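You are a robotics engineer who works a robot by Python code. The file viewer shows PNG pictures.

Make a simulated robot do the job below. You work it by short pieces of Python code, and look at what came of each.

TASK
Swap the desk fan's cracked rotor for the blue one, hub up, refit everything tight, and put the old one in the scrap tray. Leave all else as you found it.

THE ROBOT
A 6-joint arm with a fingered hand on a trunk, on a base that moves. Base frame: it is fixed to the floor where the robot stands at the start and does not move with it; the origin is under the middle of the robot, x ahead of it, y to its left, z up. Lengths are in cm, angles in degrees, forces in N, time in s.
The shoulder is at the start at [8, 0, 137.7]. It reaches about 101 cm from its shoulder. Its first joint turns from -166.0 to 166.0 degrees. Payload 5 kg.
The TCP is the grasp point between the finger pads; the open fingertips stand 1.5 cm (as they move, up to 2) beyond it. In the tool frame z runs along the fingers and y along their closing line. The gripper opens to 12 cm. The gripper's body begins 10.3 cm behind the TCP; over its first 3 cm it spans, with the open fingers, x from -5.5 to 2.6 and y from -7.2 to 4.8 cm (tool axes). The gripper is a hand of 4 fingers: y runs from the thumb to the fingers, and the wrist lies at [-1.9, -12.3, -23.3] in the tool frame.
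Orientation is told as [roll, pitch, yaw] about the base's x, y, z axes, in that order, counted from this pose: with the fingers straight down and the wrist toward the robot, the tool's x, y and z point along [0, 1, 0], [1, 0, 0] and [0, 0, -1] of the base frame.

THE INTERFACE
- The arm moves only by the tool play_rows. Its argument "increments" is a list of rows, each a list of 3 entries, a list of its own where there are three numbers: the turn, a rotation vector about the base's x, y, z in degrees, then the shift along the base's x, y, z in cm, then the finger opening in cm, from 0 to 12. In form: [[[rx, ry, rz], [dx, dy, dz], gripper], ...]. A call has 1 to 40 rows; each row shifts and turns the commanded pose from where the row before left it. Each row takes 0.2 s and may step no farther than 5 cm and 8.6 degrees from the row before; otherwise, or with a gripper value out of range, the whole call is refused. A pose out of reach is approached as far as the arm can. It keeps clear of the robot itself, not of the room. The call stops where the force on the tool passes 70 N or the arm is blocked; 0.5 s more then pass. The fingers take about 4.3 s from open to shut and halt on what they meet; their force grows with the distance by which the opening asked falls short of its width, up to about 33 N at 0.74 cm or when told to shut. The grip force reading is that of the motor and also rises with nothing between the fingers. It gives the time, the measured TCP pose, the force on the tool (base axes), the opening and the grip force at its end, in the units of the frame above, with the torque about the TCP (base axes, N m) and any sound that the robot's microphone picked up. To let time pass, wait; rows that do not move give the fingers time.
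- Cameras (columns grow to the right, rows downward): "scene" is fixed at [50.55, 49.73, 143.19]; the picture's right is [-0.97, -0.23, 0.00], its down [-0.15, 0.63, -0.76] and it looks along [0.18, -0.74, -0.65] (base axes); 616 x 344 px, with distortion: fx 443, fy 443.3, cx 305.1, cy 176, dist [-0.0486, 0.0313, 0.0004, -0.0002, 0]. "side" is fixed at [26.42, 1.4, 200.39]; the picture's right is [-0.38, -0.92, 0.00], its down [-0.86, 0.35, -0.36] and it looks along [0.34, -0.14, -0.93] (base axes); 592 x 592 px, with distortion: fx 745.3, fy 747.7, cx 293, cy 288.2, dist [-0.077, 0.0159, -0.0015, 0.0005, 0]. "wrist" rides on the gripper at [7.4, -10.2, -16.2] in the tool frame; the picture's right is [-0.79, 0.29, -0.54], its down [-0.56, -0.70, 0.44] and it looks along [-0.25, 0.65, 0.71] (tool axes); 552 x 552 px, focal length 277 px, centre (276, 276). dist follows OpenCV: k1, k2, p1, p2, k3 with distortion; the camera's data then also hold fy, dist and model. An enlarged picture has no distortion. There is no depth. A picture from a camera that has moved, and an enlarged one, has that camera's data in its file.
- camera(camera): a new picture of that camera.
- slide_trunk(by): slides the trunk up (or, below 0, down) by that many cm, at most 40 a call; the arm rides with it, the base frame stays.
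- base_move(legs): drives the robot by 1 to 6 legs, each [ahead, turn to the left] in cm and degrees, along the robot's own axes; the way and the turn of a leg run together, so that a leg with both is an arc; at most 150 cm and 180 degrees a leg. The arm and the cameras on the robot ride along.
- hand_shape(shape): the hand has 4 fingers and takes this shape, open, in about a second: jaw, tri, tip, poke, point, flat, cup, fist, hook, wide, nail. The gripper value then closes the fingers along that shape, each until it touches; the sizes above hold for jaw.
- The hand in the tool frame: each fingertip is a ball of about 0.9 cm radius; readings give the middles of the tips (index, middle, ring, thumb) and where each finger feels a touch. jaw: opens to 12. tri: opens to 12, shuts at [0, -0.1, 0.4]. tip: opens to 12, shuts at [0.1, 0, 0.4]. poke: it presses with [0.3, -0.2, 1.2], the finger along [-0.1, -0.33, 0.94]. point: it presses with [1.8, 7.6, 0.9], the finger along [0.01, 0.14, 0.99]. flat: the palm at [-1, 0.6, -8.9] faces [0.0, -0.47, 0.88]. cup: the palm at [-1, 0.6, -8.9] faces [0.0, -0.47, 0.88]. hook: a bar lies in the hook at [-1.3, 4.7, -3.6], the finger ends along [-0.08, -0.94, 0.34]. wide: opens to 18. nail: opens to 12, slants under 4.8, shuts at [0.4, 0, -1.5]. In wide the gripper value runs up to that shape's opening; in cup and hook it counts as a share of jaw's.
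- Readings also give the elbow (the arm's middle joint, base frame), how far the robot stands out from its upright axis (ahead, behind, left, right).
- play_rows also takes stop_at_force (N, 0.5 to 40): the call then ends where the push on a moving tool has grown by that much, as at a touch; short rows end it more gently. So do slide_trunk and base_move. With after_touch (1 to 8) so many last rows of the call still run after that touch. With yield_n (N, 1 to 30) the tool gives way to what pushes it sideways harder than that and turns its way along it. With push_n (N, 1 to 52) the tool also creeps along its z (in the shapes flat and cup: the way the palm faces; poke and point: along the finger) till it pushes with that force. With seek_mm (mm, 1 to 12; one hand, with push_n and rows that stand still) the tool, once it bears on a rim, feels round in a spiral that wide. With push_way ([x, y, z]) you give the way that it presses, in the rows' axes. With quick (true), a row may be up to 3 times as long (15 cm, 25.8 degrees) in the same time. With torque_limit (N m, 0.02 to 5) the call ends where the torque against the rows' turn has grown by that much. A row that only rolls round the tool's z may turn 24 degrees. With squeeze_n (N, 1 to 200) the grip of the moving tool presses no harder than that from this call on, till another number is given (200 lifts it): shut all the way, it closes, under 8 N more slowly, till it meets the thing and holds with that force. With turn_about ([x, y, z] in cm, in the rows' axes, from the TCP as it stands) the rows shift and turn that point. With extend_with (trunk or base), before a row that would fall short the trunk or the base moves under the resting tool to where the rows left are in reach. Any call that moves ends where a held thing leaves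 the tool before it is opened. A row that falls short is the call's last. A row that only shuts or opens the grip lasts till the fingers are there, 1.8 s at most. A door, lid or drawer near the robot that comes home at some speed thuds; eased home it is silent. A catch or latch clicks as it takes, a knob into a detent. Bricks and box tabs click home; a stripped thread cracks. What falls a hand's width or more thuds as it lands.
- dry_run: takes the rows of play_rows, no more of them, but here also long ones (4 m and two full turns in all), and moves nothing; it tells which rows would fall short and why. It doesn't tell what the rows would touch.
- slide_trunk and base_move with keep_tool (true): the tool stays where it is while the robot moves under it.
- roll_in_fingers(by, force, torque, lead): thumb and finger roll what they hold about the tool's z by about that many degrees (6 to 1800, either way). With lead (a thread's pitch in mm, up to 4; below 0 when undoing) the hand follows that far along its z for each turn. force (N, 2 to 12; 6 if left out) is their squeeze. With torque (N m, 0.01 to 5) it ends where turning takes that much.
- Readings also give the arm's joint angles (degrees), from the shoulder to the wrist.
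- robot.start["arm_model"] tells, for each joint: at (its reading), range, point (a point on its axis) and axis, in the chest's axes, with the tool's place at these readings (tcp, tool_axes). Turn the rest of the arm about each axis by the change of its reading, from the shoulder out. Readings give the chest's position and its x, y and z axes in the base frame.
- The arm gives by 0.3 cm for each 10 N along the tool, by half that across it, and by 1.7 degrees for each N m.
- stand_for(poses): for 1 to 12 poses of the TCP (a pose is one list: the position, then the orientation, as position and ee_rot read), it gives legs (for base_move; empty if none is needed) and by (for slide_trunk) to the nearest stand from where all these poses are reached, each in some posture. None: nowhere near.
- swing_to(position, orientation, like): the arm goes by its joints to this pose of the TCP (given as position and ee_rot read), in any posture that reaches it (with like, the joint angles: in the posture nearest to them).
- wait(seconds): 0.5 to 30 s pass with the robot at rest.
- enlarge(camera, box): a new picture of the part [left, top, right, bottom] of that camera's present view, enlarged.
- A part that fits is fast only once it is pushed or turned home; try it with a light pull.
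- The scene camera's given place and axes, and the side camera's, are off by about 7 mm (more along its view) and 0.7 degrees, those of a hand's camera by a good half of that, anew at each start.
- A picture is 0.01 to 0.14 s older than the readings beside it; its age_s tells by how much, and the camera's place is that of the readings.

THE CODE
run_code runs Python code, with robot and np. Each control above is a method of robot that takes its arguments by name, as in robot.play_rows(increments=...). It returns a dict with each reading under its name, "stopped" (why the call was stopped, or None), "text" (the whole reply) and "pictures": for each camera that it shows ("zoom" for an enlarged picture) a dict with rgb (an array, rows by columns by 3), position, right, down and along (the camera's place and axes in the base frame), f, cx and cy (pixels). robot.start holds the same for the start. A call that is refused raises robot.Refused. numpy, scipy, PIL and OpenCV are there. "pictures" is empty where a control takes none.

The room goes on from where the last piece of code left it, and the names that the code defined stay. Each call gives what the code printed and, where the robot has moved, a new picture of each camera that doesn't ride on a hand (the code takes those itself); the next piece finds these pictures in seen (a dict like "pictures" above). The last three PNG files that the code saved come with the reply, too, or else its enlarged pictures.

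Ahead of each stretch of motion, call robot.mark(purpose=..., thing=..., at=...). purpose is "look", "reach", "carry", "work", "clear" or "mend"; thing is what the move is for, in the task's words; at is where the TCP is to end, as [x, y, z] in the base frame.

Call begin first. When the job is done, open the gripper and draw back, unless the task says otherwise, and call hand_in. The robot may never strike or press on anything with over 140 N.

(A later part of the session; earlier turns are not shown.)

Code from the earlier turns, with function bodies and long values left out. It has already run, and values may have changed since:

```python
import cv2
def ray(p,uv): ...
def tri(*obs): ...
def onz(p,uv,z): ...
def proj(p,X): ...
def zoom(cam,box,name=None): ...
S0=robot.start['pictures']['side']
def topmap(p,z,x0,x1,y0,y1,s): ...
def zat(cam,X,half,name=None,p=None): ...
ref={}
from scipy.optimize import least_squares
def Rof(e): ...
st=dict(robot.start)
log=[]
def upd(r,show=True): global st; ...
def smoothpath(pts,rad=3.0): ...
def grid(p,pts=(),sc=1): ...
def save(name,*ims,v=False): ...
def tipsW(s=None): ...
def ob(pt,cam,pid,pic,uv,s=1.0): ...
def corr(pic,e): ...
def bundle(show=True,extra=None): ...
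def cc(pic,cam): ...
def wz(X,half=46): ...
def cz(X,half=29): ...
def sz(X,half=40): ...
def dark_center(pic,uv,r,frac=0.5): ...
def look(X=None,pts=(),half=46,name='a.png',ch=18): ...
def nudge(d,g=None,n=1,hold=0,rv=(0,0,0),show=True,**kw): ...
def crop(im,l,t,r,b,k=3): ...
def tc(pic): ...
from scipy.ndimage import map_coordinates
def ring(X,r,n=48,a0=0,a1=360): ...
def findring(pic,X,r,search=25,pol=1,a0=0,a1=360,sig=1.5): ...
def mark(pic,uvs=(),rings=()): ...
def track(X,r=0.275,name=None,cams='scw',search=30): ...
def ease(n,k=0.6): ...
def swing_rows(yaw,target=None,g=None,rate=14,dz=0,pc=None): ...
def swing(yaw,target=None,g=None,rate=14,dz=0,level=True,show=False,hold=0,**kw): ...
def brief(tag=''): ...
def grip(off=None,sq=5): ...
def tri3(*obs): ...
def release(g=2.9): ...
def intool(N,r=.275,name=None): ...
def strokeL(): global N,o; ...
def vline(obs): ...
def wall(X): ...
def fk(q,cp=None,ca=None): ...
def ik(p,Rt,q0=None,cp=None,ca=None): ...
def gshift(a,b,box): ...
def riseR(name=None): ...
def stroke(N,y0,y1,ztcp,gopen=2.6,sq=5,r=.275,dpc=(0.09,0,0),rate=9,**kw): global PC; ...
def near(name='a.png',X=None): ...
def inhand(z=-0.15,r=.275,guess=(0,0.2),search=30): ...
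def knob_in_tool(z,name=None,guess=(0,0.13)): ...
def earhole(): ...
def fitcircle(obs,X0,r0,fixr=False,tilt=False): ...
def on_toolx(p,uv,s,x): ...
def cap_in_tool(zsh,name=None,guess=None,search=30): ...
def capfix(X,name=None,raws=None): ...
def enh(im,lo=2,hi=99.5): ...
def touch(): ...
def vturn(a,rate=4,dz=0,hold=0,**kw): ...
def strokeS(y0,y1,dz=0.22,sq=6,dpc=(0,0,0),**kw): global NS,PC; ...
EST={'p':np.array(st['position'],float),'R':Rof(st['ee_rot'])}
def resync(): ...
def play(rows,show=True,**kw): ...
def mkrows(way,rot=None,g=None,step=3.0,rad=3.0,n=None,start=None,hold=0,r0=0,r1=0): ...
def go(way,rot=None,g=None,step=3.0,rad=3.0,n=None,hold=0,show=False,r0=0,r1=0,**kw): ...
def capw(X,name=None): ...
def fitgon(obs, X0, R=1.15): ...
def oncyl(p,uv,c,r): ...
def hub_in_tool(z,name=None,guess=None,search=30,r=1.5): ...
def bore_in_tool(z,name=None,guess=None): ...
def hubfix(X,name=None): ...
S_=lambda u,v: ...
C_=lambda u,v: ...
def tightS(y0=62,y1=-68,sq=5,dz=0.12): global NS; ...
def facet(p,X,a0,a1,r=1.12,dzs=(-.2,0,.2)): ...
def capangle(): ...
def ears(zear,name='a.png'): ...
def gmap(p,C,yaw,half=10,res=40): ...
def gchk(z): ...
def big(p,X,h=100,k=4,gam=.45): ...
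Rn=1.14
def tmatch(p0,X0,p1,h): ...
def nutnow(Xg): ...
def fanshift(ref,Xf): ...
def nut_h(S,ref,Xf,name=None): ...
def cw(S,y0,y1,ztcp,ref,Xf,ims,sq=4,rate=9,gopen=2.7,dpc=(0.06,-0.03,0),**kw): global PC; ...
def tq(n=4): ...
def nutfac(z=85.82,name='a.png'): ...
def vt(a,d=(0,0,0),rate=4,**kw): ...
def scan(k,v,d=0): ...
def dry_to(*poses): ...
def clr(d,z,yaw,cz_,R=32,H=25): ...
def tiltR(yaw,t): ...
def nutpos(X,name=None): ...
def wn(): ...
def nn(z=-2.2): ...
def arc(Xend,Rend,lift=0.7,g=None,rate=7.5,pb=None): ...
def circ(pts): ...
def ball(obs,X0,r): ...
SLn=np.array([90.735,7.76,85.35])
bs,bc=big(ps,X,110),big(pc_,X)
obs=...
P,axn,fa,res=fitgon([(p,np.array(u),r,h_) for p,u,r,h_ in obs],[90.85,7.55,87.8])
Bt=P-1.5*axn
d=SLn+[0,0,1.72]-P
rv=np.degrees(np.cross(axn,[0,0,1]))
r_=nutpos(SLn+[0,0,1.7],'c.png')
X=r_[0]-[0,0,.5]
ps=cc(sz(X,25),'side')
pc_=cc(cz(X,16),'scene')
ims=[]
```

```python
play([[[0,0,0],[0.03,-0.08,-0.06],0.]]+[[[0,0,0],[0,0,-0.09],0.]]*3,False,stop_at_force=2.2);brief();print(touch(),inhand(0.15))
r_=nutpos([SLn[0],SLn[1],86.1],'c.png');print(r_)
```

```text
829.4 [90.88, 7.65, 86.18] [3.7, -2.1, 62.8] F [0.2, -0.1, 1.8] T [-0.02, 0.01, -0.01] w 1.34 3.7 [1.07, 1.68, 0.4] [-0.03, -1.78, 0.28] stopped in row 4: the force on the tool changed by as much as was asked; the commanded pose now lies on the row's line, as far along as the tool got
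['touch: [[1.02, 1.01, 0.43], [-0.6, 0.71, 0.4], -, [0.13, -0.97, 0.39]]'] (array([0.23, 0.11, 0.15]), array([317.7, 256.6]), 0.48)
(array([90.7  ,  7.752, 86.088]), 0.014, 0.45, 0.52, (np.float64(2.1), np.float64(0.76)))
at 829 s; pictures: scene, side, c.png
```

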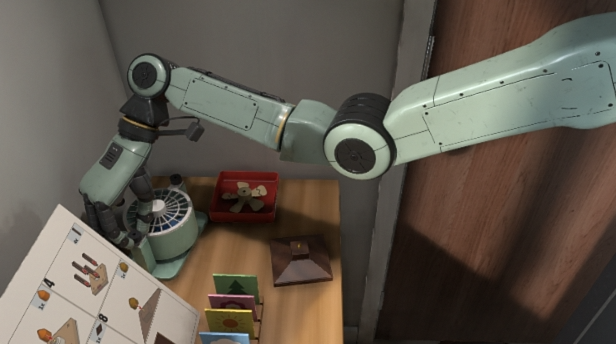

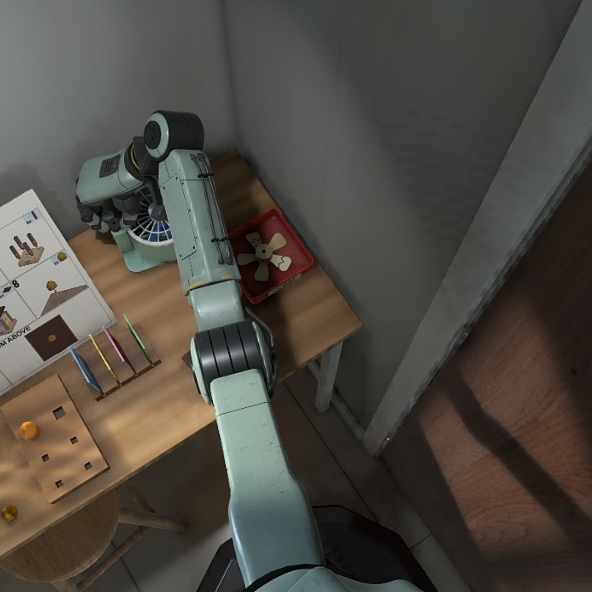

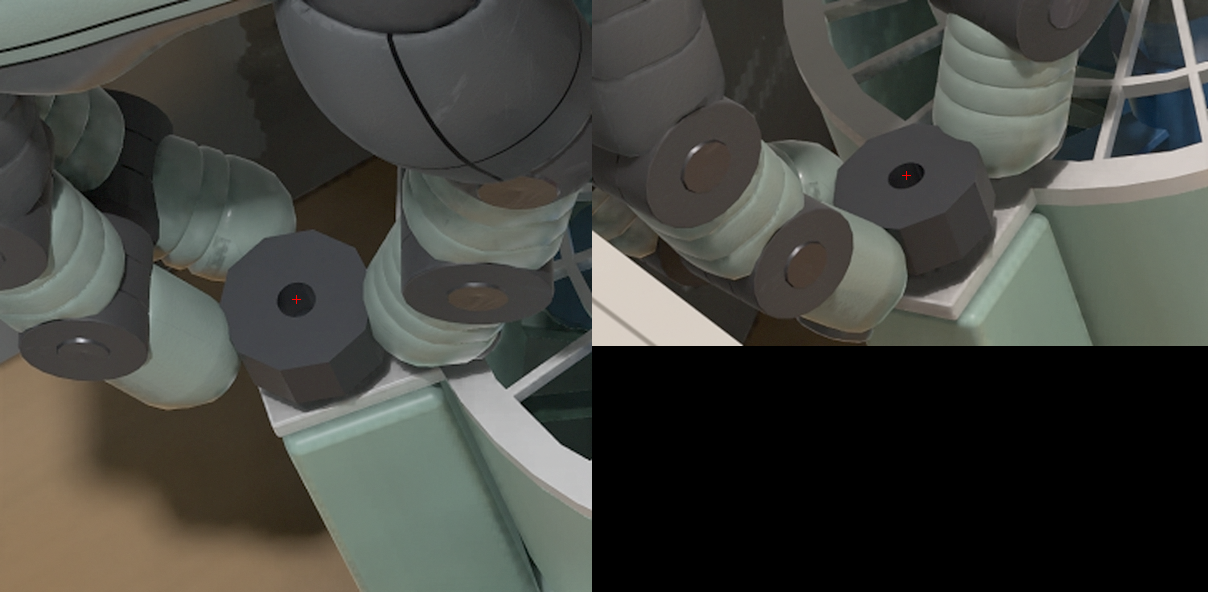

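```python
robot.mark(purpose='work',thing='left thumb nut',at=[90.7,7.7,86.1])
PC=np.array([0.25,0.1,0])
vturn(-94,rate=6.2,dz=-0.02,yield_n=1.5,squeeze_n=4);brief();print(touch(),inhand(0.15))
PC=np.array([0,0.13,0])
HL=[];NLp=np.array([90.735,7.76,86.07])
def back(ztcp,y0=64,gopen=2.7):
    global NLp
    release(gopen)
    # height: keep the commanded one, and correct only a part of the noisy reading
    zt=st['position'][2]+0.5*(ztcp-st['position'][2]) if st['position'][2]>ztcp else ztcp
    swing(y0,[NLp[0],NLp[1],zt],g=gopen,rate=13);assert not st['stopped']
    P,e,q1,q2,fa=nutpos(NLp,'c.png')
    if e<0.05 and min(q1,q2)>0.28: NLp=P
    HL.append((P,fa));print('nut',P,e,q1,q2,fa[0],'F',st['ft_force'],touch())
def turn(y1=-32,sq=4,rate=9,dpc=(0.06,-0.03,0),**kw):
    global PC
    off,q2=intool(NLp);assert q2>0.18 and np.abs(off[:2]-PC[:2]).max()<0.5,(off,q2)
    grip(PC+0.8*(off-PC),sq);assert not st['stopped'];f0=st['ft_force']
    P_=PC;PC=PC+dpc
    try: swing(y1,rate=rate,dz=-0.02,level=False,yield_n=1.5,**kw)
    finally: PC=P_
    brief('  off %s f0 %s\n  '%(off,f0))
back(86.15)
```

```text
832.9 [90.32, 7.64, 86.05] [4.2, -2.3, -31.2] F [-0.5, -0.4, 0.0] T [0.0, 0.0, -0.02] w 1.29 3.9 [1.19, 1.71, 0.42] [-0.11, -1.76, 0.4] 
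['touch: [[0.97, 0.94, 0.58], [-0.67, 0.83, 0.53], -, [0.24, -1.07, 0.41]]'] (array([0.21, 0.1 , 0.15]), array([319.4, 258.1]), 0.24)
nut [90.703  7.752 86.071] 0.012 0.44 0.51 24.1 F [0.7, -0.5, 1.1] []
at 836 s; pictures: scene, side, c.png
```

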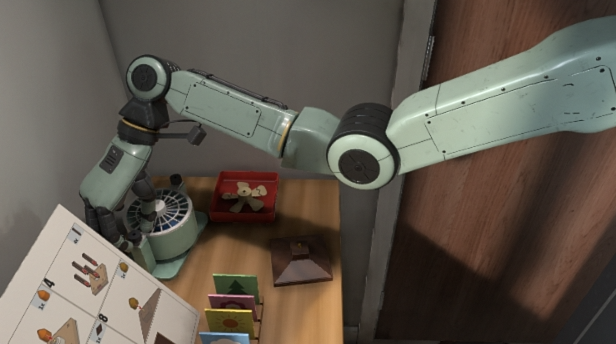

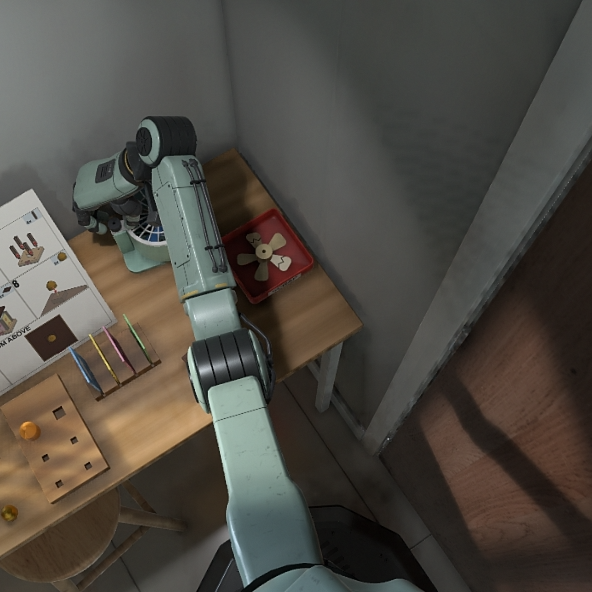

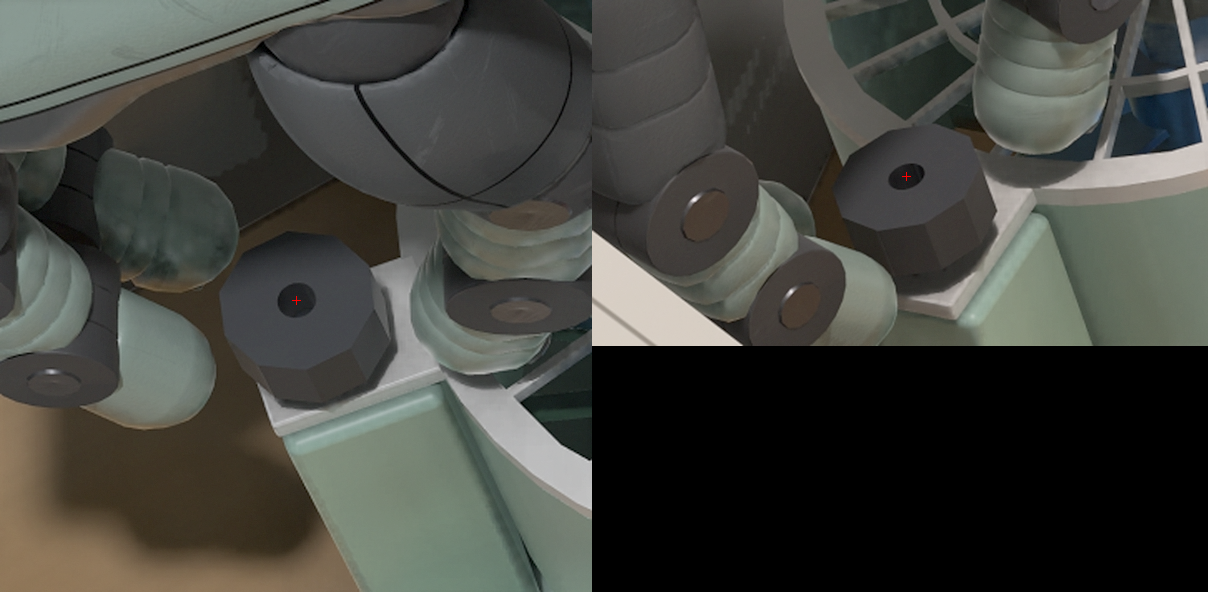

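```python
for i in range(5):
    turn(torque_limit=0.13);assert not st['stopped']
    back(86.14-0.012*i)
```

```text
off [ 0.1   0.11 -0.03] f0 [1.3, 1.5, 0.7]
   840.6 [90.5, 7.74, 86.11] [1.1, 0.0, -32.3] F [0.5, 2.1, 0.1] T [0.04, -0.02, 0.01] w 1.46 2.6 [1.18, 1.68, 0.47] [-0.05, -1.81, 0.29] 
nut [90.701  7.751 86.045] 0.011 0.43 0.51 1.8 F [0.1, -0.5, -0.2] []
  off [-0.08  0.18  0.09] f0 [-0.3, 1.7, -0.2]
   847.8 [90.53, 7.88, 85.99] [0.8, 0.4, -31.8] F [0.0, 1.2, 0.3] T [-0.03, 0.0, 0.06] w 1.45 3.6 [1.05, 1.45, 0.54] [-0.1, -1.68, 0.3] 
nut [90.623  7.752 86.026] 0.011 0.43 0.51 19.8 F [-0.4, -0.6, 0.7] []
  off [0.05 0.28 0.32] f0 [0.6, 1.4, 1.5]
   854.8 [90.62, 7.74, 86.3] [1.1, -0.2, -32.1] F [0.3, -1.8, 0.1] T [0.0, -0.02, 0.04] w 1.54 3.5 [1.1, 1.49, 0.49] [0.07, -1.88, 0.35] 
nut [90.627  7.751 86.006] 0.012 0.41 0.5 26.4 F [0.0, 0.6, 0.0] []
  off [-0.18  0.32  0.19] f0 [0.4, 1.0, 1.5]
   862.0 [90.48, 7.79, 86.22] [0.7, 0.3, -32.0] F [-1.1, -0.7, -0.2] T [-0.01, -0.03, 0.03] w 1.51 3.5 [1.27, 1.66, 0.49] [-0.02, -1.82, 0.26] 
nut [90.626  7.753 85.987] 0.013 0.41 0.49 11.7 F [0.2, 0.0, 0.2] []
  off [-0.06  0.16  0.15] f0 [-0.7, -0.4, 1.3]
   869.5 [90.42, 7.95, 86.2] [1.8, 0.4, -31.7] F [1.3, 1.7, 0.5] T [0.0, -0.06, 0.01] w 1.41 3.3 [1.18, 1.61, 0.42] [0.05, -1.73, 0.36] 
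nut [90.628  7.75  85.965] 0.012 0.41 0.5 23.8 F [-0.2, 0.5, 0.6] []
at 873 s; pictures: scene, side, c.png
```

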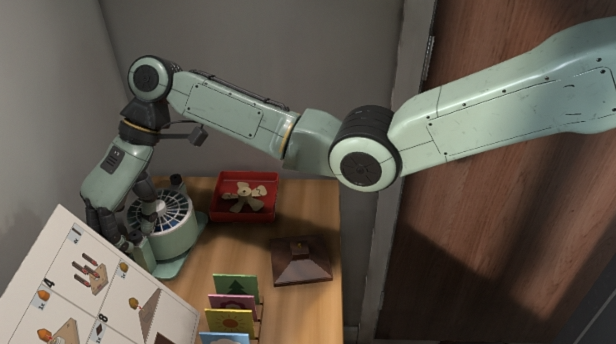

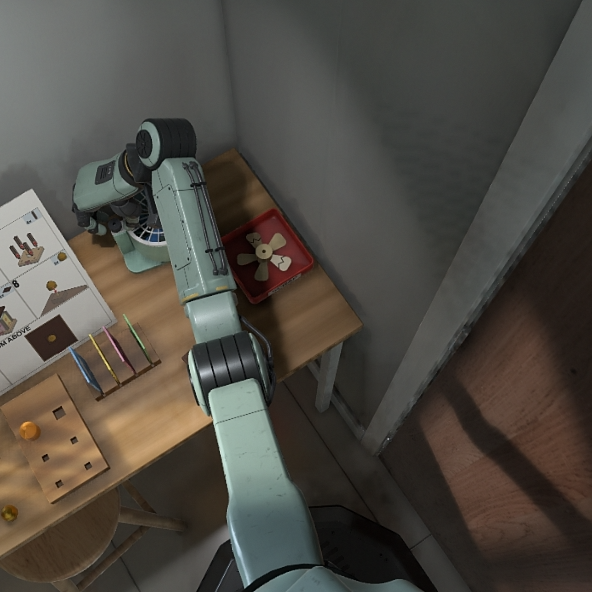

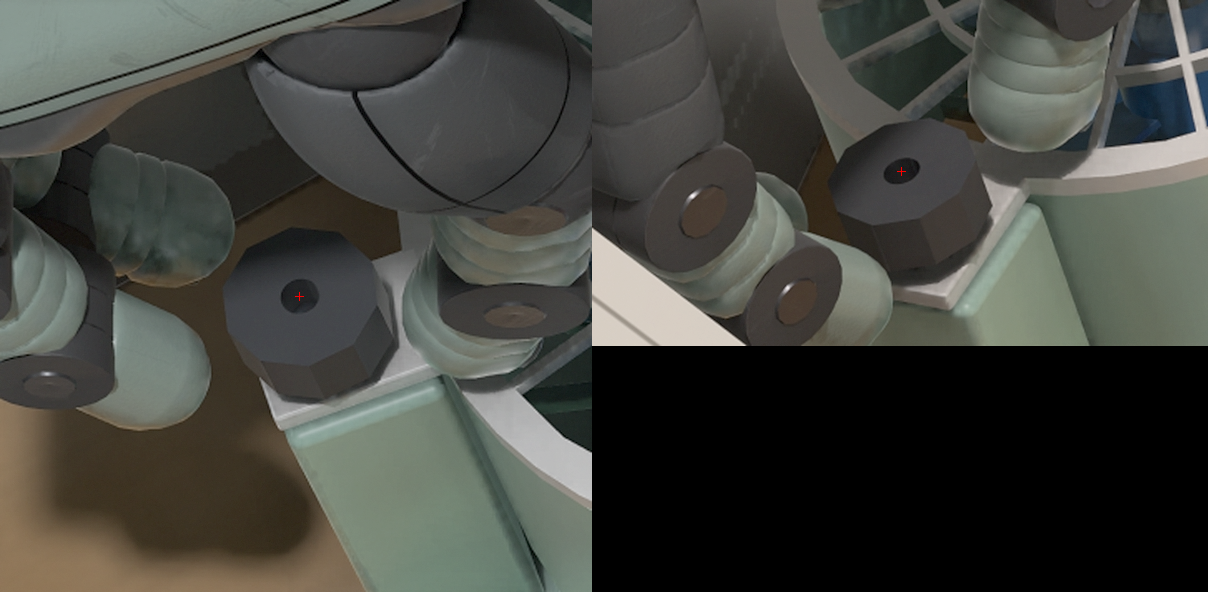

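```python
for i in range(5):
    turn(sq=4.5,torque_limit=0.12)
    if st['stopped']: break
    back(86.08-0.008*i)
def total():
    f=[2.1]+[x[1][0] for x in HL];return sum(((a-b)-75)%36+75 for a,b in zip(f,f[1:]))
print(total())
```

```text
off [-0.03  0.07  0.11] f0 [0.2, 0.3, 0.2]
   876.9 [90.54, 7.86, 86.07] [0.9, -0.2, -32.0] F [-0.5, 0.2, 0.2] T [0.03, 0.01, 0.0] w 1.49 4.7 [1.11, 1.52, 0.55] [0.0, -1.83, 0.3] 
nut [90.629  7.751 85.943] 0.013 0.4 0.49 11.0 F [-0.9, 0.8, -0.1] []
  off [-0.12  0.14  0.2 ] f0 [-0.4, 1.3, 0.4]
   884.3 [90.44, 7.85, 85.93] [0.9, 0.3, -31.9] F [0.6, 1.7, 0.0] T [-0.02, 0.01, 0.01] w 1.36 2.9 [1.14, 1.48, 0.52] [0.0, -1.82, 0.28] 
nut [90.629  7.751 85.923] 0.012 0.39 0.49 25.4 F [0.1, -0.6, 0.1] []
  off [0.08 0.29 0.33] f0 [0.4, 1.2, -0.2]
   891.6 [90.46, 7.85, 86.04] [0.7, 0.2, -31.9] F [-0.3, 0.2, -0.9] T [-0.03, 0.01, 0.01] w 1.52 3.1 [1.03, 1.58, 0.39] [-0.02, -1.78, 0.3] 
nut [90.627  7.752 85.907] 0.012 0.38 0.48 31.2 F [0.2, -0.9, -0.6] []
  off [-0.18  0.33  0.27] f0 [0.9, 1.7, 0.7]
   898.5 [90.59, 7.86, 86.08] [1.1, 0.2, -32.2] F [-1.6, 0.0, -0.3] T [-0.02, 0.01, 0.02] w 1.25 4.8 [1.15, 1.45, 0.5] [-0.1, -1.79, 0.41] 
nut [90.629  7.751 85.888] 0.011 0.36 0.48 21.1 F [-0.3, -0.1, -0.1] ['touch: [-, -, -, [0.5, -2.75, 1.62]]']
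  off [-0.19  0.33  0.23] f0 [0.4, 0.7, 0.2]
   905.7 [90.48, 7.76, 85.93] [0.9, 0.3, -32.1] F [-2.6, -0.8, 0.4] T [-0.01, 0.01, 0.01] w 0.9 5.2 [1.18, 1.42, 0.54] [-0.07, -1.77, 0.42] 
nut [90.642  7.754 85.866] 0.009 0.37 0.47 29.2 F [-0.3, 0.1, -0.3] []
1016.9000000000001
at 909 s; pictures: scene, side, c.png
```

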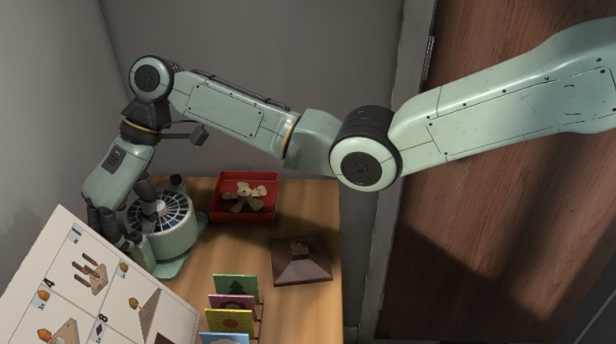

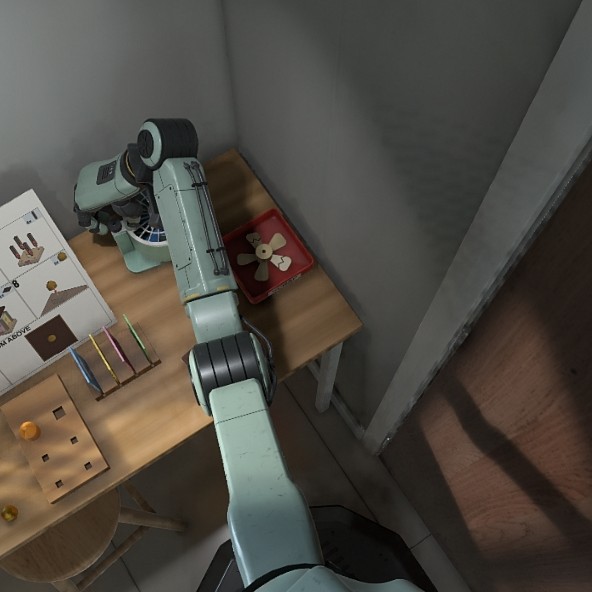

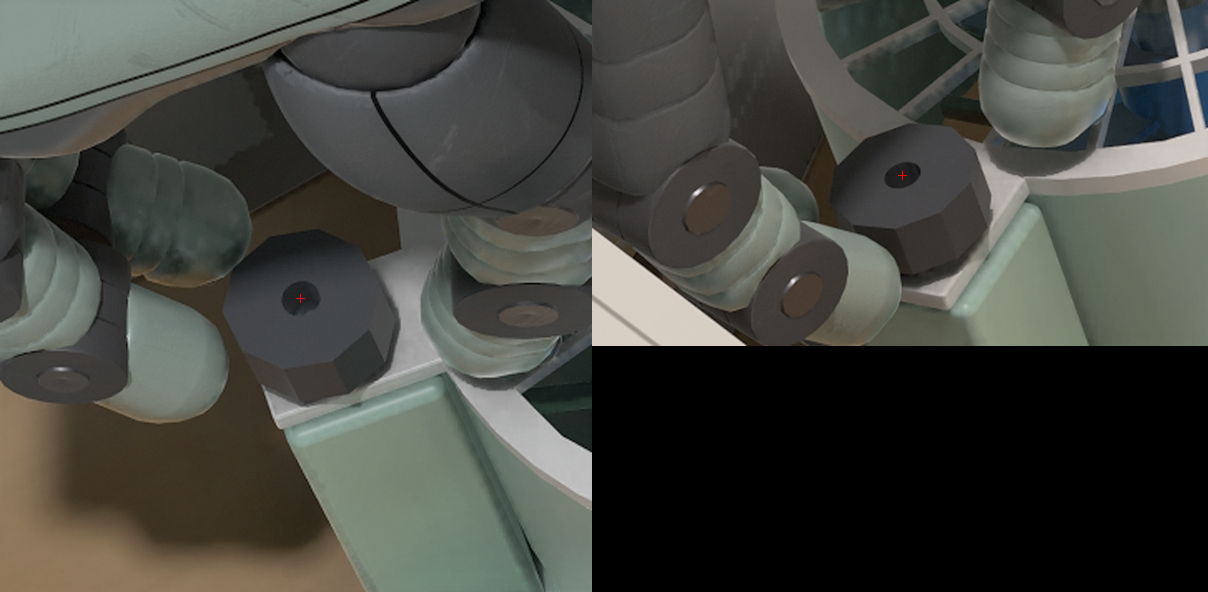

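```python
S=np.array([90.64,7.75,85.4]);FREF=(None,np.array([90.64,7.75,85.3]))
off,q2=intool(NLp);print(off,q2);assert q2>0.18 and np.abs(off[:2]-PC[:2]).max()<0.5
d=Rof(st['ee_rot'])@np.array([off[0]-PC[0],off[1]-PC[1],0])*0.9+[0,0,-0.05]
play([[[0,0,0],d.tolist(),0.0],[[0,0,0],[0,0,0],0.0],[[0,0,0],[0,0,0],0.0]],False,squeeze_n=8);brief();r_=nutfac(85.86);print(r_,touch())
PC=np.array([r_[3][0]+0.03,r_[3][1],0])
for a_ in (-30,-20,-14):
    vt(a_,rate=4,yield_n=1.5,torque_limit=0.1);brief();print(nutfac(85.855),touch())
    if st['stopped'] or st['wrist_torque'][2]>0.1: break
print(tq(2))
```

```text
[0.01 0.31 0.11] 0.42177013740251756
 910.3 [90.56, 7.64, 85.91] [-0.1, 0.1, 64.0] F [0.12, -0.49, 0.97] T [-0.03, -0.01, 0.01] w 1.31 8.4 [1.08, 1.73, 0.46] [-0.01, -1.72, 0.43] 
(array([90.66,  7.75, 85.86]), (np.float64(18.6), np.float64(0.86)), 'wrist', array([-0.02,  0.14]), np.float64(6.4), np.float64(0.25)) ['touch: [[0.71, 1.05, 0.56], [-0.55, 1.2, 0.43], -, [-0.09, -0.98, 0.51]]']
 912.3 [90.6, 7.72, 85.96] [0.2, 0.1, 34.3] F [0.9, 0.8, 0.7] T [-0.01, 0.01, 0.0] w 1.21 7.6 [1.11, 1.59, 0.52] [0.04, -1.64, 0.37] 
(array([90.66,  7.74, 85.86]), (np.float64(22.7), np.float64(0.76)), 'wrist', array([-0.02,  0.18]), np.float64(16.6), np.float64(0.2)) ['touch: [[0.67, 1.12, 0.38], [-0.61, 1.04, 0.5], -, [-0.12, -0.91, 0.43]]']
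 913.7 [90.58, 7.76, 85.96] [-0.2, -0.1, 14.1] F [-3.1, 0.2, -0.4] T [0.01, 0.0, 0.02] w 1.21 8.5 [1.11, 1.59, 0.52] [0.01, -1.72, 0.41] 
(array([90.65,  7.75, 85.86]), (np.float64(32.4), np.float64(0.45)), 'wrist', array([-0.01,  0.15]), np.float64(32.6), np.float64(0.26)) ['touch: [[0.67, 1.1, 0.46], [-0.61, 1.13, 0.52], -, [-0.09, -0.86, 0.4]]']
 914.8 [90.41, 7.69, 85.98] [0.3, 0.0, 0.2] F [-1.8, 0.3, 0.3] T [0.02, -0.02, 0.01] w 1.21 7.9 [1.11, 1.59, 0.52] [0.01, -1.72, 0.41] 
(array([90.67,  7.76, 85.86]), (np.float64(15.2), np.float64(0.53)), 'wrist', array([-0.01,  0.16]), np.float64(18.5), np.float64(0.24)) ['touch: [[0.73, 1.06, 0.53], [-0.63, 1.04, 0.52], -, [0.02, -0.84, 0.43]]']
(array([0.005, 0.02 , 0.04 ]), array([-1.02, -0.06, -0.01]))
at 916 s; pictures: scene, side, a.png
```

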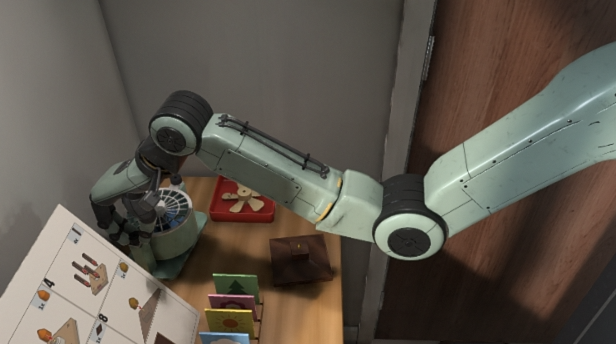

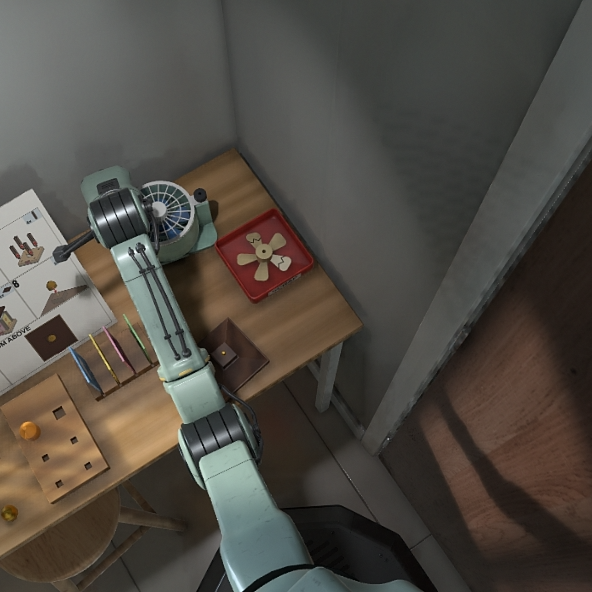

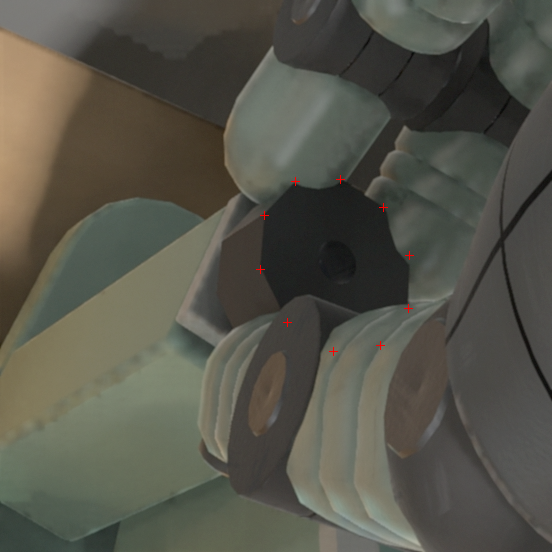

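```python
for a_ in (-16,-16):
    vt(a_,rate=4,yield_n=1.5,torque_limit=0.1);brief();print(nutfac(85.85)[2:],touch());T,F=tq(2);print(T,F)
    if st['stopped'] or T[2]>0.09: break
```

```text
917.1 [90.51, 7.81, 85.98] [-0.1, 0.1, -16.0] F [-1.5, 0.4, -0.3] T [0.01, -0.03, 0.03] w 1.25 7.7 [1.09, 1.57, 0.4] [0.01, -1.72, 0.41] 
('wrist', array([-0.03,  0.14]), np.float64(2.7), np.float64(0.27)) ['touch: [[0.68, 1.06, 0.37], [-0.59, 1.13, 0.48], -, [-0.09, -0.95, 0.43]]']
[-0.03  0.    0.01] [-0.88  0.52  0.29]
 919.4 [90.55, 7.86, 85.98] [0.1, 0.0, -31.9] F [-0.1, 0.6, 0.2] T [-0.05, 0.0, 0.02] w 1.25 7.9 [1.09, 1.57, 0.4] [0.02, -1.55, 0.39] 
('wrist', array([-0.02,  0.15]), np.float64(24.4), np.float64(0.26)) ['touch: [[0.64, 1.08, 0.39], [-0.64, 1.13, 0.49], -, [-0.06, -0.93, 0.43]]']
[-0.025 -0.01   0.045] [-0.88  0.52 -0.12]
at 920 s; pictures: scene, side, a.png
```

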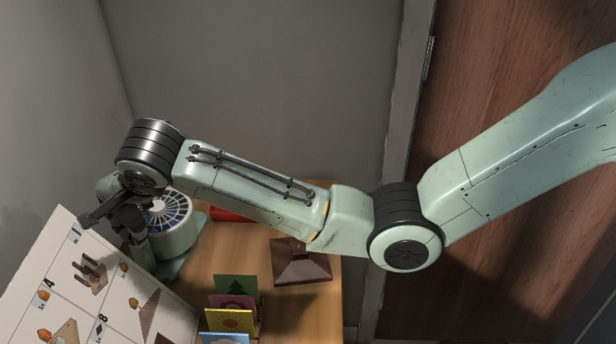

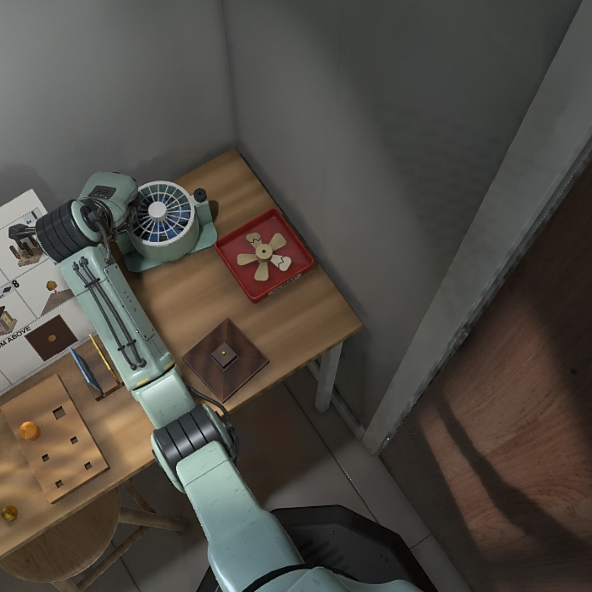

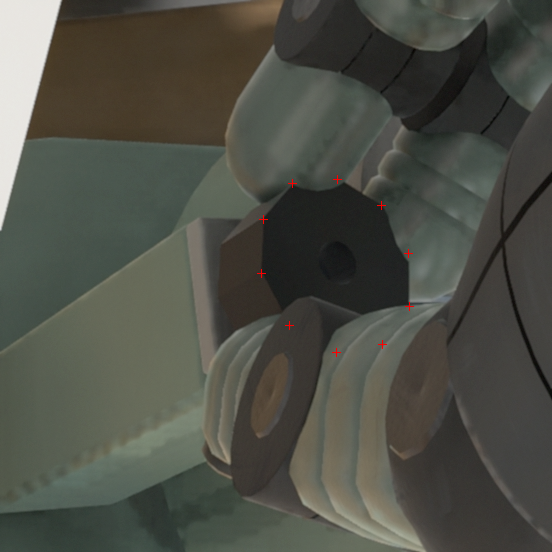

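```python
PC=np.array([0,0.13,0]);release(2.7)
swing(44,g=2.7,rate=13,dz=0.06);brief();print(touch())
r_=nutpos(NLp,'c.png');print(r_)
off,q2=intool(np.array([NLp[0],NLp[1],85.85]));print(off,q2);assert q2>0.18 and np.abs(off[:2]-PC[:2]).max()<0.5
d=Rof(st['ee_rot'])@np.array([off[0]-PC[0],off[1]-PC[1],0])*0.9+[0,0,-0.03]
play([[[0,0,0],d.tolist(),0.0],[[0,0,0],[0,0,0],0.0],[[0,0,0],[0,0,0],0.0]],False,squeeze_n=8);brief();r_=nutfac(85.85);print(r_,touch())
PC=np.array([r_[3][0]+0.03,r_[3][1],0])
for a_ in (-20,-14):
    vt(a_,rate=3.5,yield_n=1.5,torque_limit=0.12);brief();print(nutfac(85.845),touch());T,F=tq(2);print(T,F)
    if st['stopped'] or T[2]>0.09: break
```

```text
923.5 [90.51, 7.68, 86.2] [-0.5, -0.1, 44.1] F [-0.2, -0.2, -0.6] T [0.04, -0.01, 0.03] w 2.59 0.1 [1.16, 2.18, 0.49] [0.05, -2.34, 0.43] 
[]
(array([90.655,  7.759, 85.856]), 0.009, 0.34, 0.45, (np.float64(21.4), np.float64(0.68)))
[-0.05  0.22  0.35] 0.389937374288392
 925.2 [90.6, 7.75, 85.82] [-0.4, -0.1, 43.9] F [-0.5, 0.13, 0.09] T [-0.02, 0.01, 0.0] w 1.42 8.2 [1.1, 1.74, 0.39] [0.06, -1.7, 0.32] 
(array([90.67,  7.76, 85.85]), (np.float64(26.9), np.float64(0.87)), 'wrist', array([-0.05,  0.21]), np.float64(23.6), np.float64(0.22)) ['touch: [[0.71, 1.25, 0.54], [-0.58, 1.03, 0.4], -, [0.08, -0.94, 0.23]]']
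 926.8 [90.61, 7.75, 85.86] [0.2, 0.1, 24.3] F [-1.1, -0.1, 0.4] T [0.03, -0.01, 0.08] w 1.43 8.2 [1.1, 1.74, 0.39] [-0.04, -1.68, 0.27] 
(array([90.67,  7.76, 85.84]), (np.float64(9.4), np.float64(0.87)), 'wrist', array([-0.07,  0.17]), np.float64(7.1), np.float64(0.24)) ['touch: [[0.72, 1.08, 0.33], [-0.83, 0.88, 0.5], -, [0.1, -0.9, 0.33]]']
[ 0.    -0.01   0.055] [-1.34  0.22  0.26]
 928.9 [90.65, 7.78, 85.84] [0.0, 0.1, 10.0] F [-1.9, -0.4, 0.2] T [-0.02, 0.05, 0.08] w 1.44 7.9 [1.1, 1.74, 0.39] [-0.04, -1.68, 0.27] 
(array([90.7 ,  7.77, 85.84]), (np.float64(28.7), np.float64(0.53)), 'wrist', array([-0.08,  0.16]), np.float64(29.8), np.float64(0.3)) ['touch: [[0.67, 1.15, 0.38], [-0.79, 0.86, 0.41], -, [0.09, -0.88, 0.36]]']
[-0.005  0.     0.075] [-1.76 -0.78 -0.13]
at 930 s; pictures: scene, side, c.png, a.png
```

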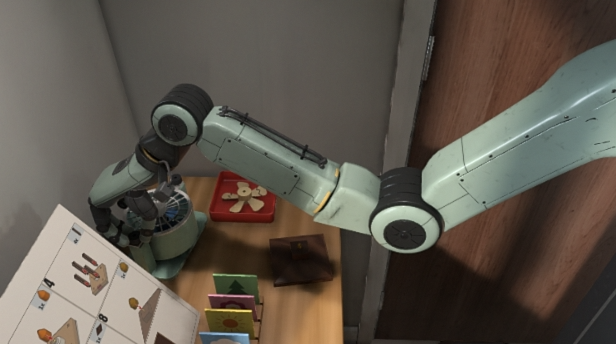

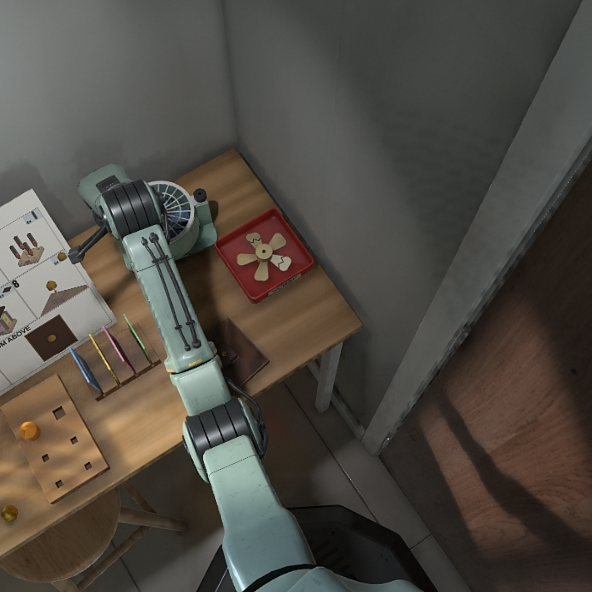

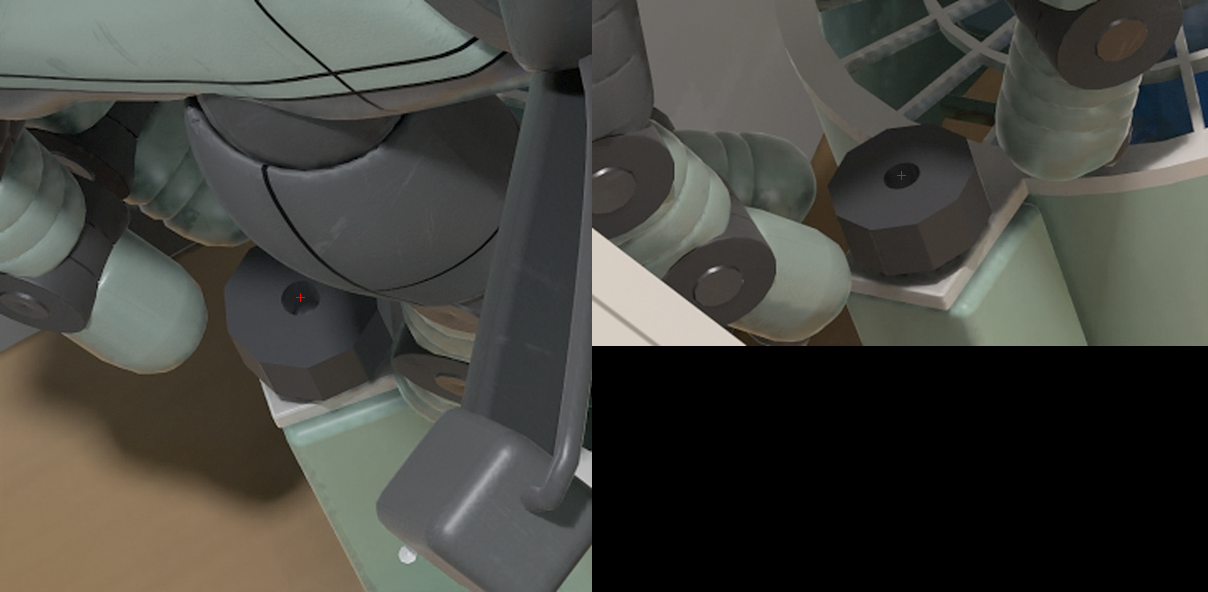

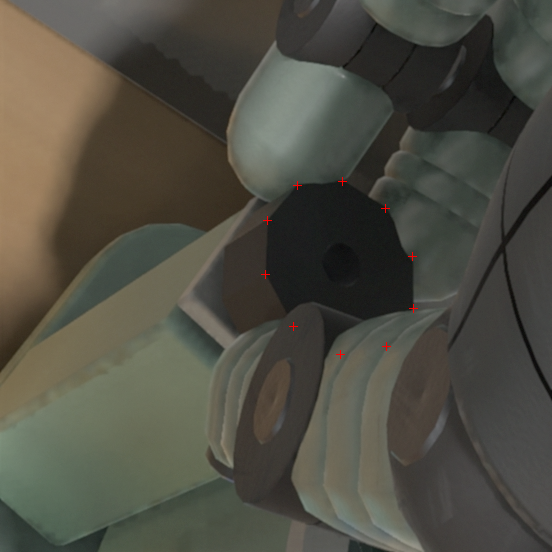

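```python
vt(-13,rate=3.5,yield_n=1.5,torque_limit=0.1);brief();print(nutfac(85.845),touch());T,F=tq(3);print(T,F)
```

```text
931.2 [90.47, 7.9, 86.0] [0.1, 0.3, -2.9] F [-1.0, -2.3, -0.4] T [-0.01, 0.0, 0.04] w 1.44 8.2 [1.1, 1.74, 0.39] [-0.04, -1.68, 0.27] 
(array([90.73,  7.78, 85.84]), (np.float64(18.4), np.float64(0.35)), 'wrist', array([-0.07,  0.19]), np.float64(19.3), np.float64(0.29)) ['touch: [[0.66, 1.11, 0.45], [-0.94, 1.0, 0.48], -, [0.04, -0.86, 0.32]]']
[-0.003  0.007  0.097] [-0.39 -1.94 -0.05]
at 933 s; pictures: scene, side, a.png
```

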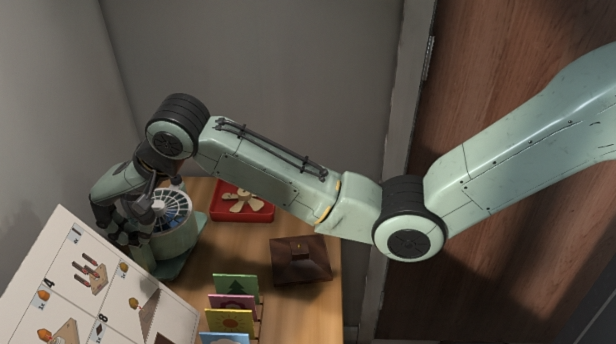

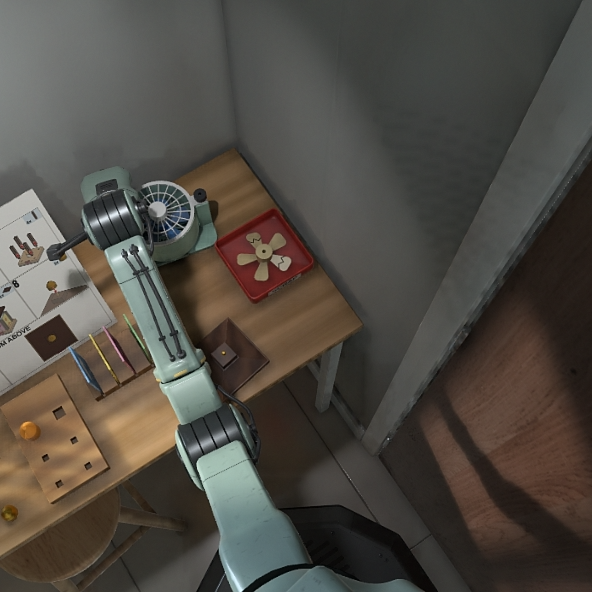

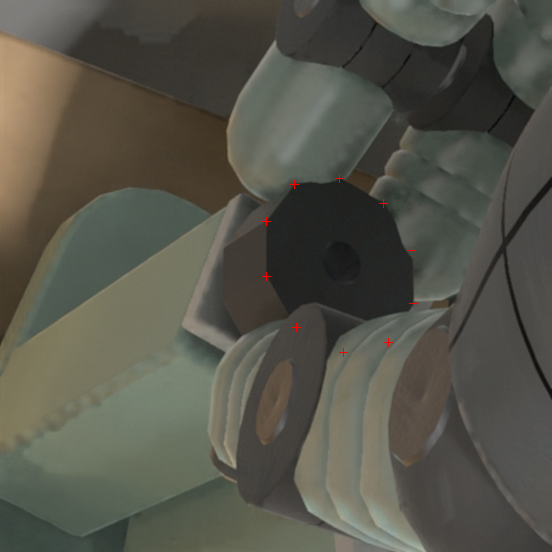

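```python
def gonfit(pics,X0,a0,free_r=False):
    x=np.r_[X0,a0,1.14];Gs=[np.log(cv2.GaussianBlur(p['rgb'].astype(np.float32).mean(2),(0,0),.8)+1e3) for p in pics]
    def V(x):
        a=np.radians(x[3]+36*np.arange(11));r=x[4] if free_r else 1.14;return x[:3]+np.stack([r*np.cos(a),r*np.sin(a),0*a],1)
    for it in range(4):
        E=[]
        for j,(p,g) in enumerate(zip(pics,Gs)):
            U=proj(p,V(x)).T
            for k in range(10):
                d=U[k+1]-U[k];n=np.array([d[1],-d[0]])/np.linalg.norm(d)
                for t0,t1 in ((.15,.5),(.5,.85)):
                    t=np.linspace(t0,t1,12);s=np.arange(-3.5,3.51,.1);Pp=U[k]+t[:,None,None]*d+s[None,:,None]*n
                    pr=map_coordinates(g,[Pp[...,1],Pp[...,0]],order=3).mean(0);gr=np.abs(np.gradient(pr))*1e4;i=gr.argmax()
                    if 3<i<len(s)-4 and gr[i]>1.2: E.append((j,k,U[k]+(t0+t1)/2*d+s[i]*n))
        def f(x):
            Us=[proj(p,V(x)).T for p in pics];out=[]
            for j,k,q in E: d=Us[j][k+1]-Us[j][k];out.append((q-Us[j][k])@[d[1],-d[0]]/np.linalg.norm(d))
            return np.array(out)
        s_=least_squares(f,x,loss='soft_l1',f_scale=.3);x=s_.x
    return x.round(3),len(E),np.median(np.abs(s_.fun)).round(2)
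print('held (hole-based 87.030)',gonfit([ps,pc_],[90.667,7.765,87.03],6.4))
for k,X in (('R',[92.339,-8.324,85.828]),('L',[89.305,6.961,85.849])):
    print('orig',k,gonfit([cc(ref['s'+k],'side'),cc(ref['c'+k],'scene')],X,11))
XR=[90.6,-7.83,85.82];r_=nutpos(XR,'a.png');print('R now',r_)
a_,b_=cc(sz(XR,20),'side'),cc(cz(XR,16),'scene');print(gonfit([a_,b_],r_[0],23))
f=[2.1]+[x[1][0] for x in HL];th=np.cumsum([((a-b)-75)%36+75 for a,b in zip(f,f[1:])]);zs=np.array([x[0][2] for x in HL]);print(np.round(zs+th*.08/360,3))
```

```text
held (hole-based 87.030) (array([90.66 ,  7.769, 87.043,  6.604,  1.14 ]), 31, np.float64(0.35))
orig R (array([92.339, -8.325, 85.829,  8.277,  1.14 ]), 37, np.float64(0.4))
orig L (array([89.298,  6.961, 85.852,  8.099,  1.14 ]), 38, np.float64(0.44))
R now (array([90.579, -7.812, 85.807]), 0.003, 0.37, 0.49, (np.float64(20.4), np.float64(0.7)))
(array([90.579, -7.803, 85.82 , 24.144,  1.14 ]), 32, np.float64(0.38))
[86.09  86.085 86.086 86.089 86.089 86.088 86.085 86.086 86.093 86.092
 86.092]
at 933 s; pictures: a.png
```

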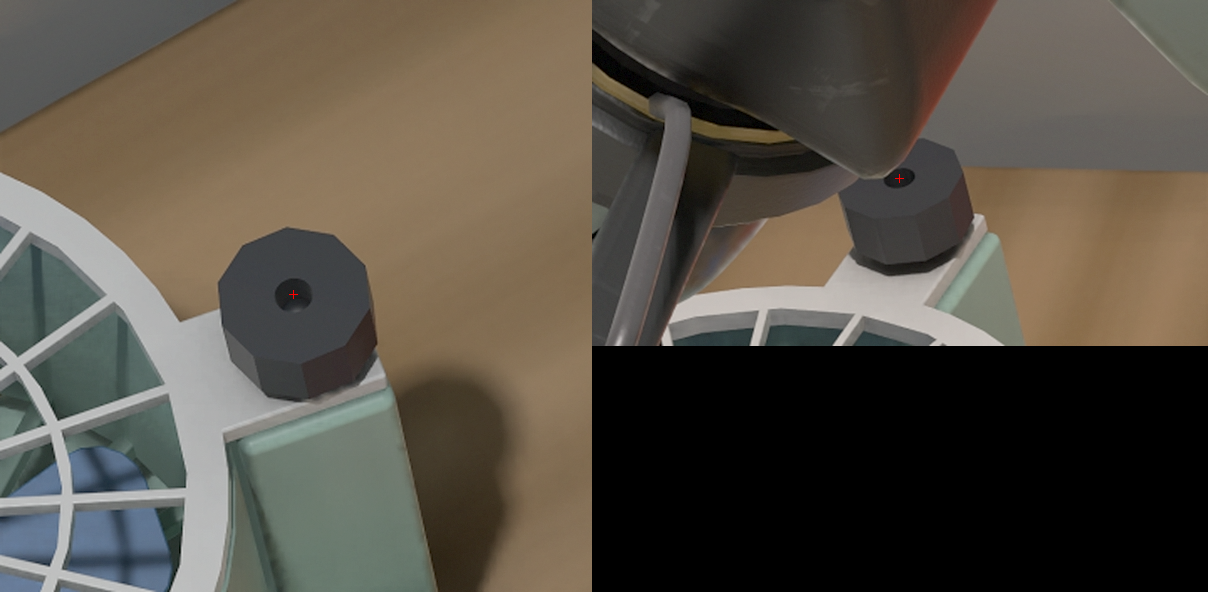

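```python
robot.mark(purpose='clear',thing='left thumb nut',at=[58,-10,92])
PC=np.array([0,0.13,0]);release(2.9);resync();p=EST['p']
rows=mkrows([(p[0],p[1],92),(76,-2,94),(58,-10,91)],rot=[0,0,-8],g=12,step=3.6,r0=4);print(robot.dry_run(increments=rows)['text'])
if 'every row' not in robot.dry_run(increments=rows)['text']:
    rows=mkrows([(p[0],p[1],92),(76,-2,93),(63,-9,89)],rot=[0,0,-8],g=12,step=3.6,r0=4);robot.mark(purpose='clear',thing='left thumb nut',at=[63,-9,89])
play(rows,False);brief();print(touch())
XL=[90.7,7.77,85.84]
for X,a0 in ((XL,19),(XR,24)):
    r_=nutpos(X);print(r_,gonfit([cc(sz(X,20),'side'),cc(cz(X,16),'scene')],r_[0],a0))
save('a.png',grid(sz([89.5,0,82],62)),cv2.resize(grid(cz([90.5,0,82],56)),None,fx=1.7,fy=1.7))
s=robot.camera(camera='side')['pictures']['side'];c=robot.camera(camera='scene')['pictures']['scene']
save('b.png',crop(grid(S0),0,130,400,592,2),crop(grid(s),0,130,400,592,2))
save('c.png',grid(sz([78,-14,76],60)),cv2.resize(grid(cz([78,-14,76],36)),None,fx=1.7,fy=1.7))
print([(l['t'],x) for l in log for x in l['text'].split('\n') if 'sound' in x or 'heard' in x])
```

```text
every row is in reach
fingertips at the last pose, as now bent (base frame): [[60.6, -9.3, 90.6], [60.2, -11.5, 90.5], [56.8, -13.2, 97.7], [55.6, -9.7, 90.5]]
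 937.8 [58.08, -10.15, 91.06] [0.0, -0.4, -7.9] F [0.4, 0.1, -0.3] T [0.04, -0.03, -0.02] w 11.98 0.1 [1.09, 6.9, 0.35] [0.01, -7.02, 0.23] 
[]
(array([90.718,  7.776, 85.846]), 0.01, 0.39, 0.49, (np.float64(17.8), np.float64(0.85))) (array([90.713,  7.776, 85.855, 16.978,  1.14 ]), 37, np.float64(0.45))
(array([90.581, -7.81 , 85.823]), 0.003, 0.39, 0.48, (np.float64(19.6), np.float64(0.57))) (array([90.578, -7.803, 85.833, 24.109,  1.14 ]), 39, np.float64(0.32))
[(163.8, 'heard: thud, thud'), (166.2, 'heard: thud')]
at 938 s; pictures: scene, side, a.png, b.png, c.png
```

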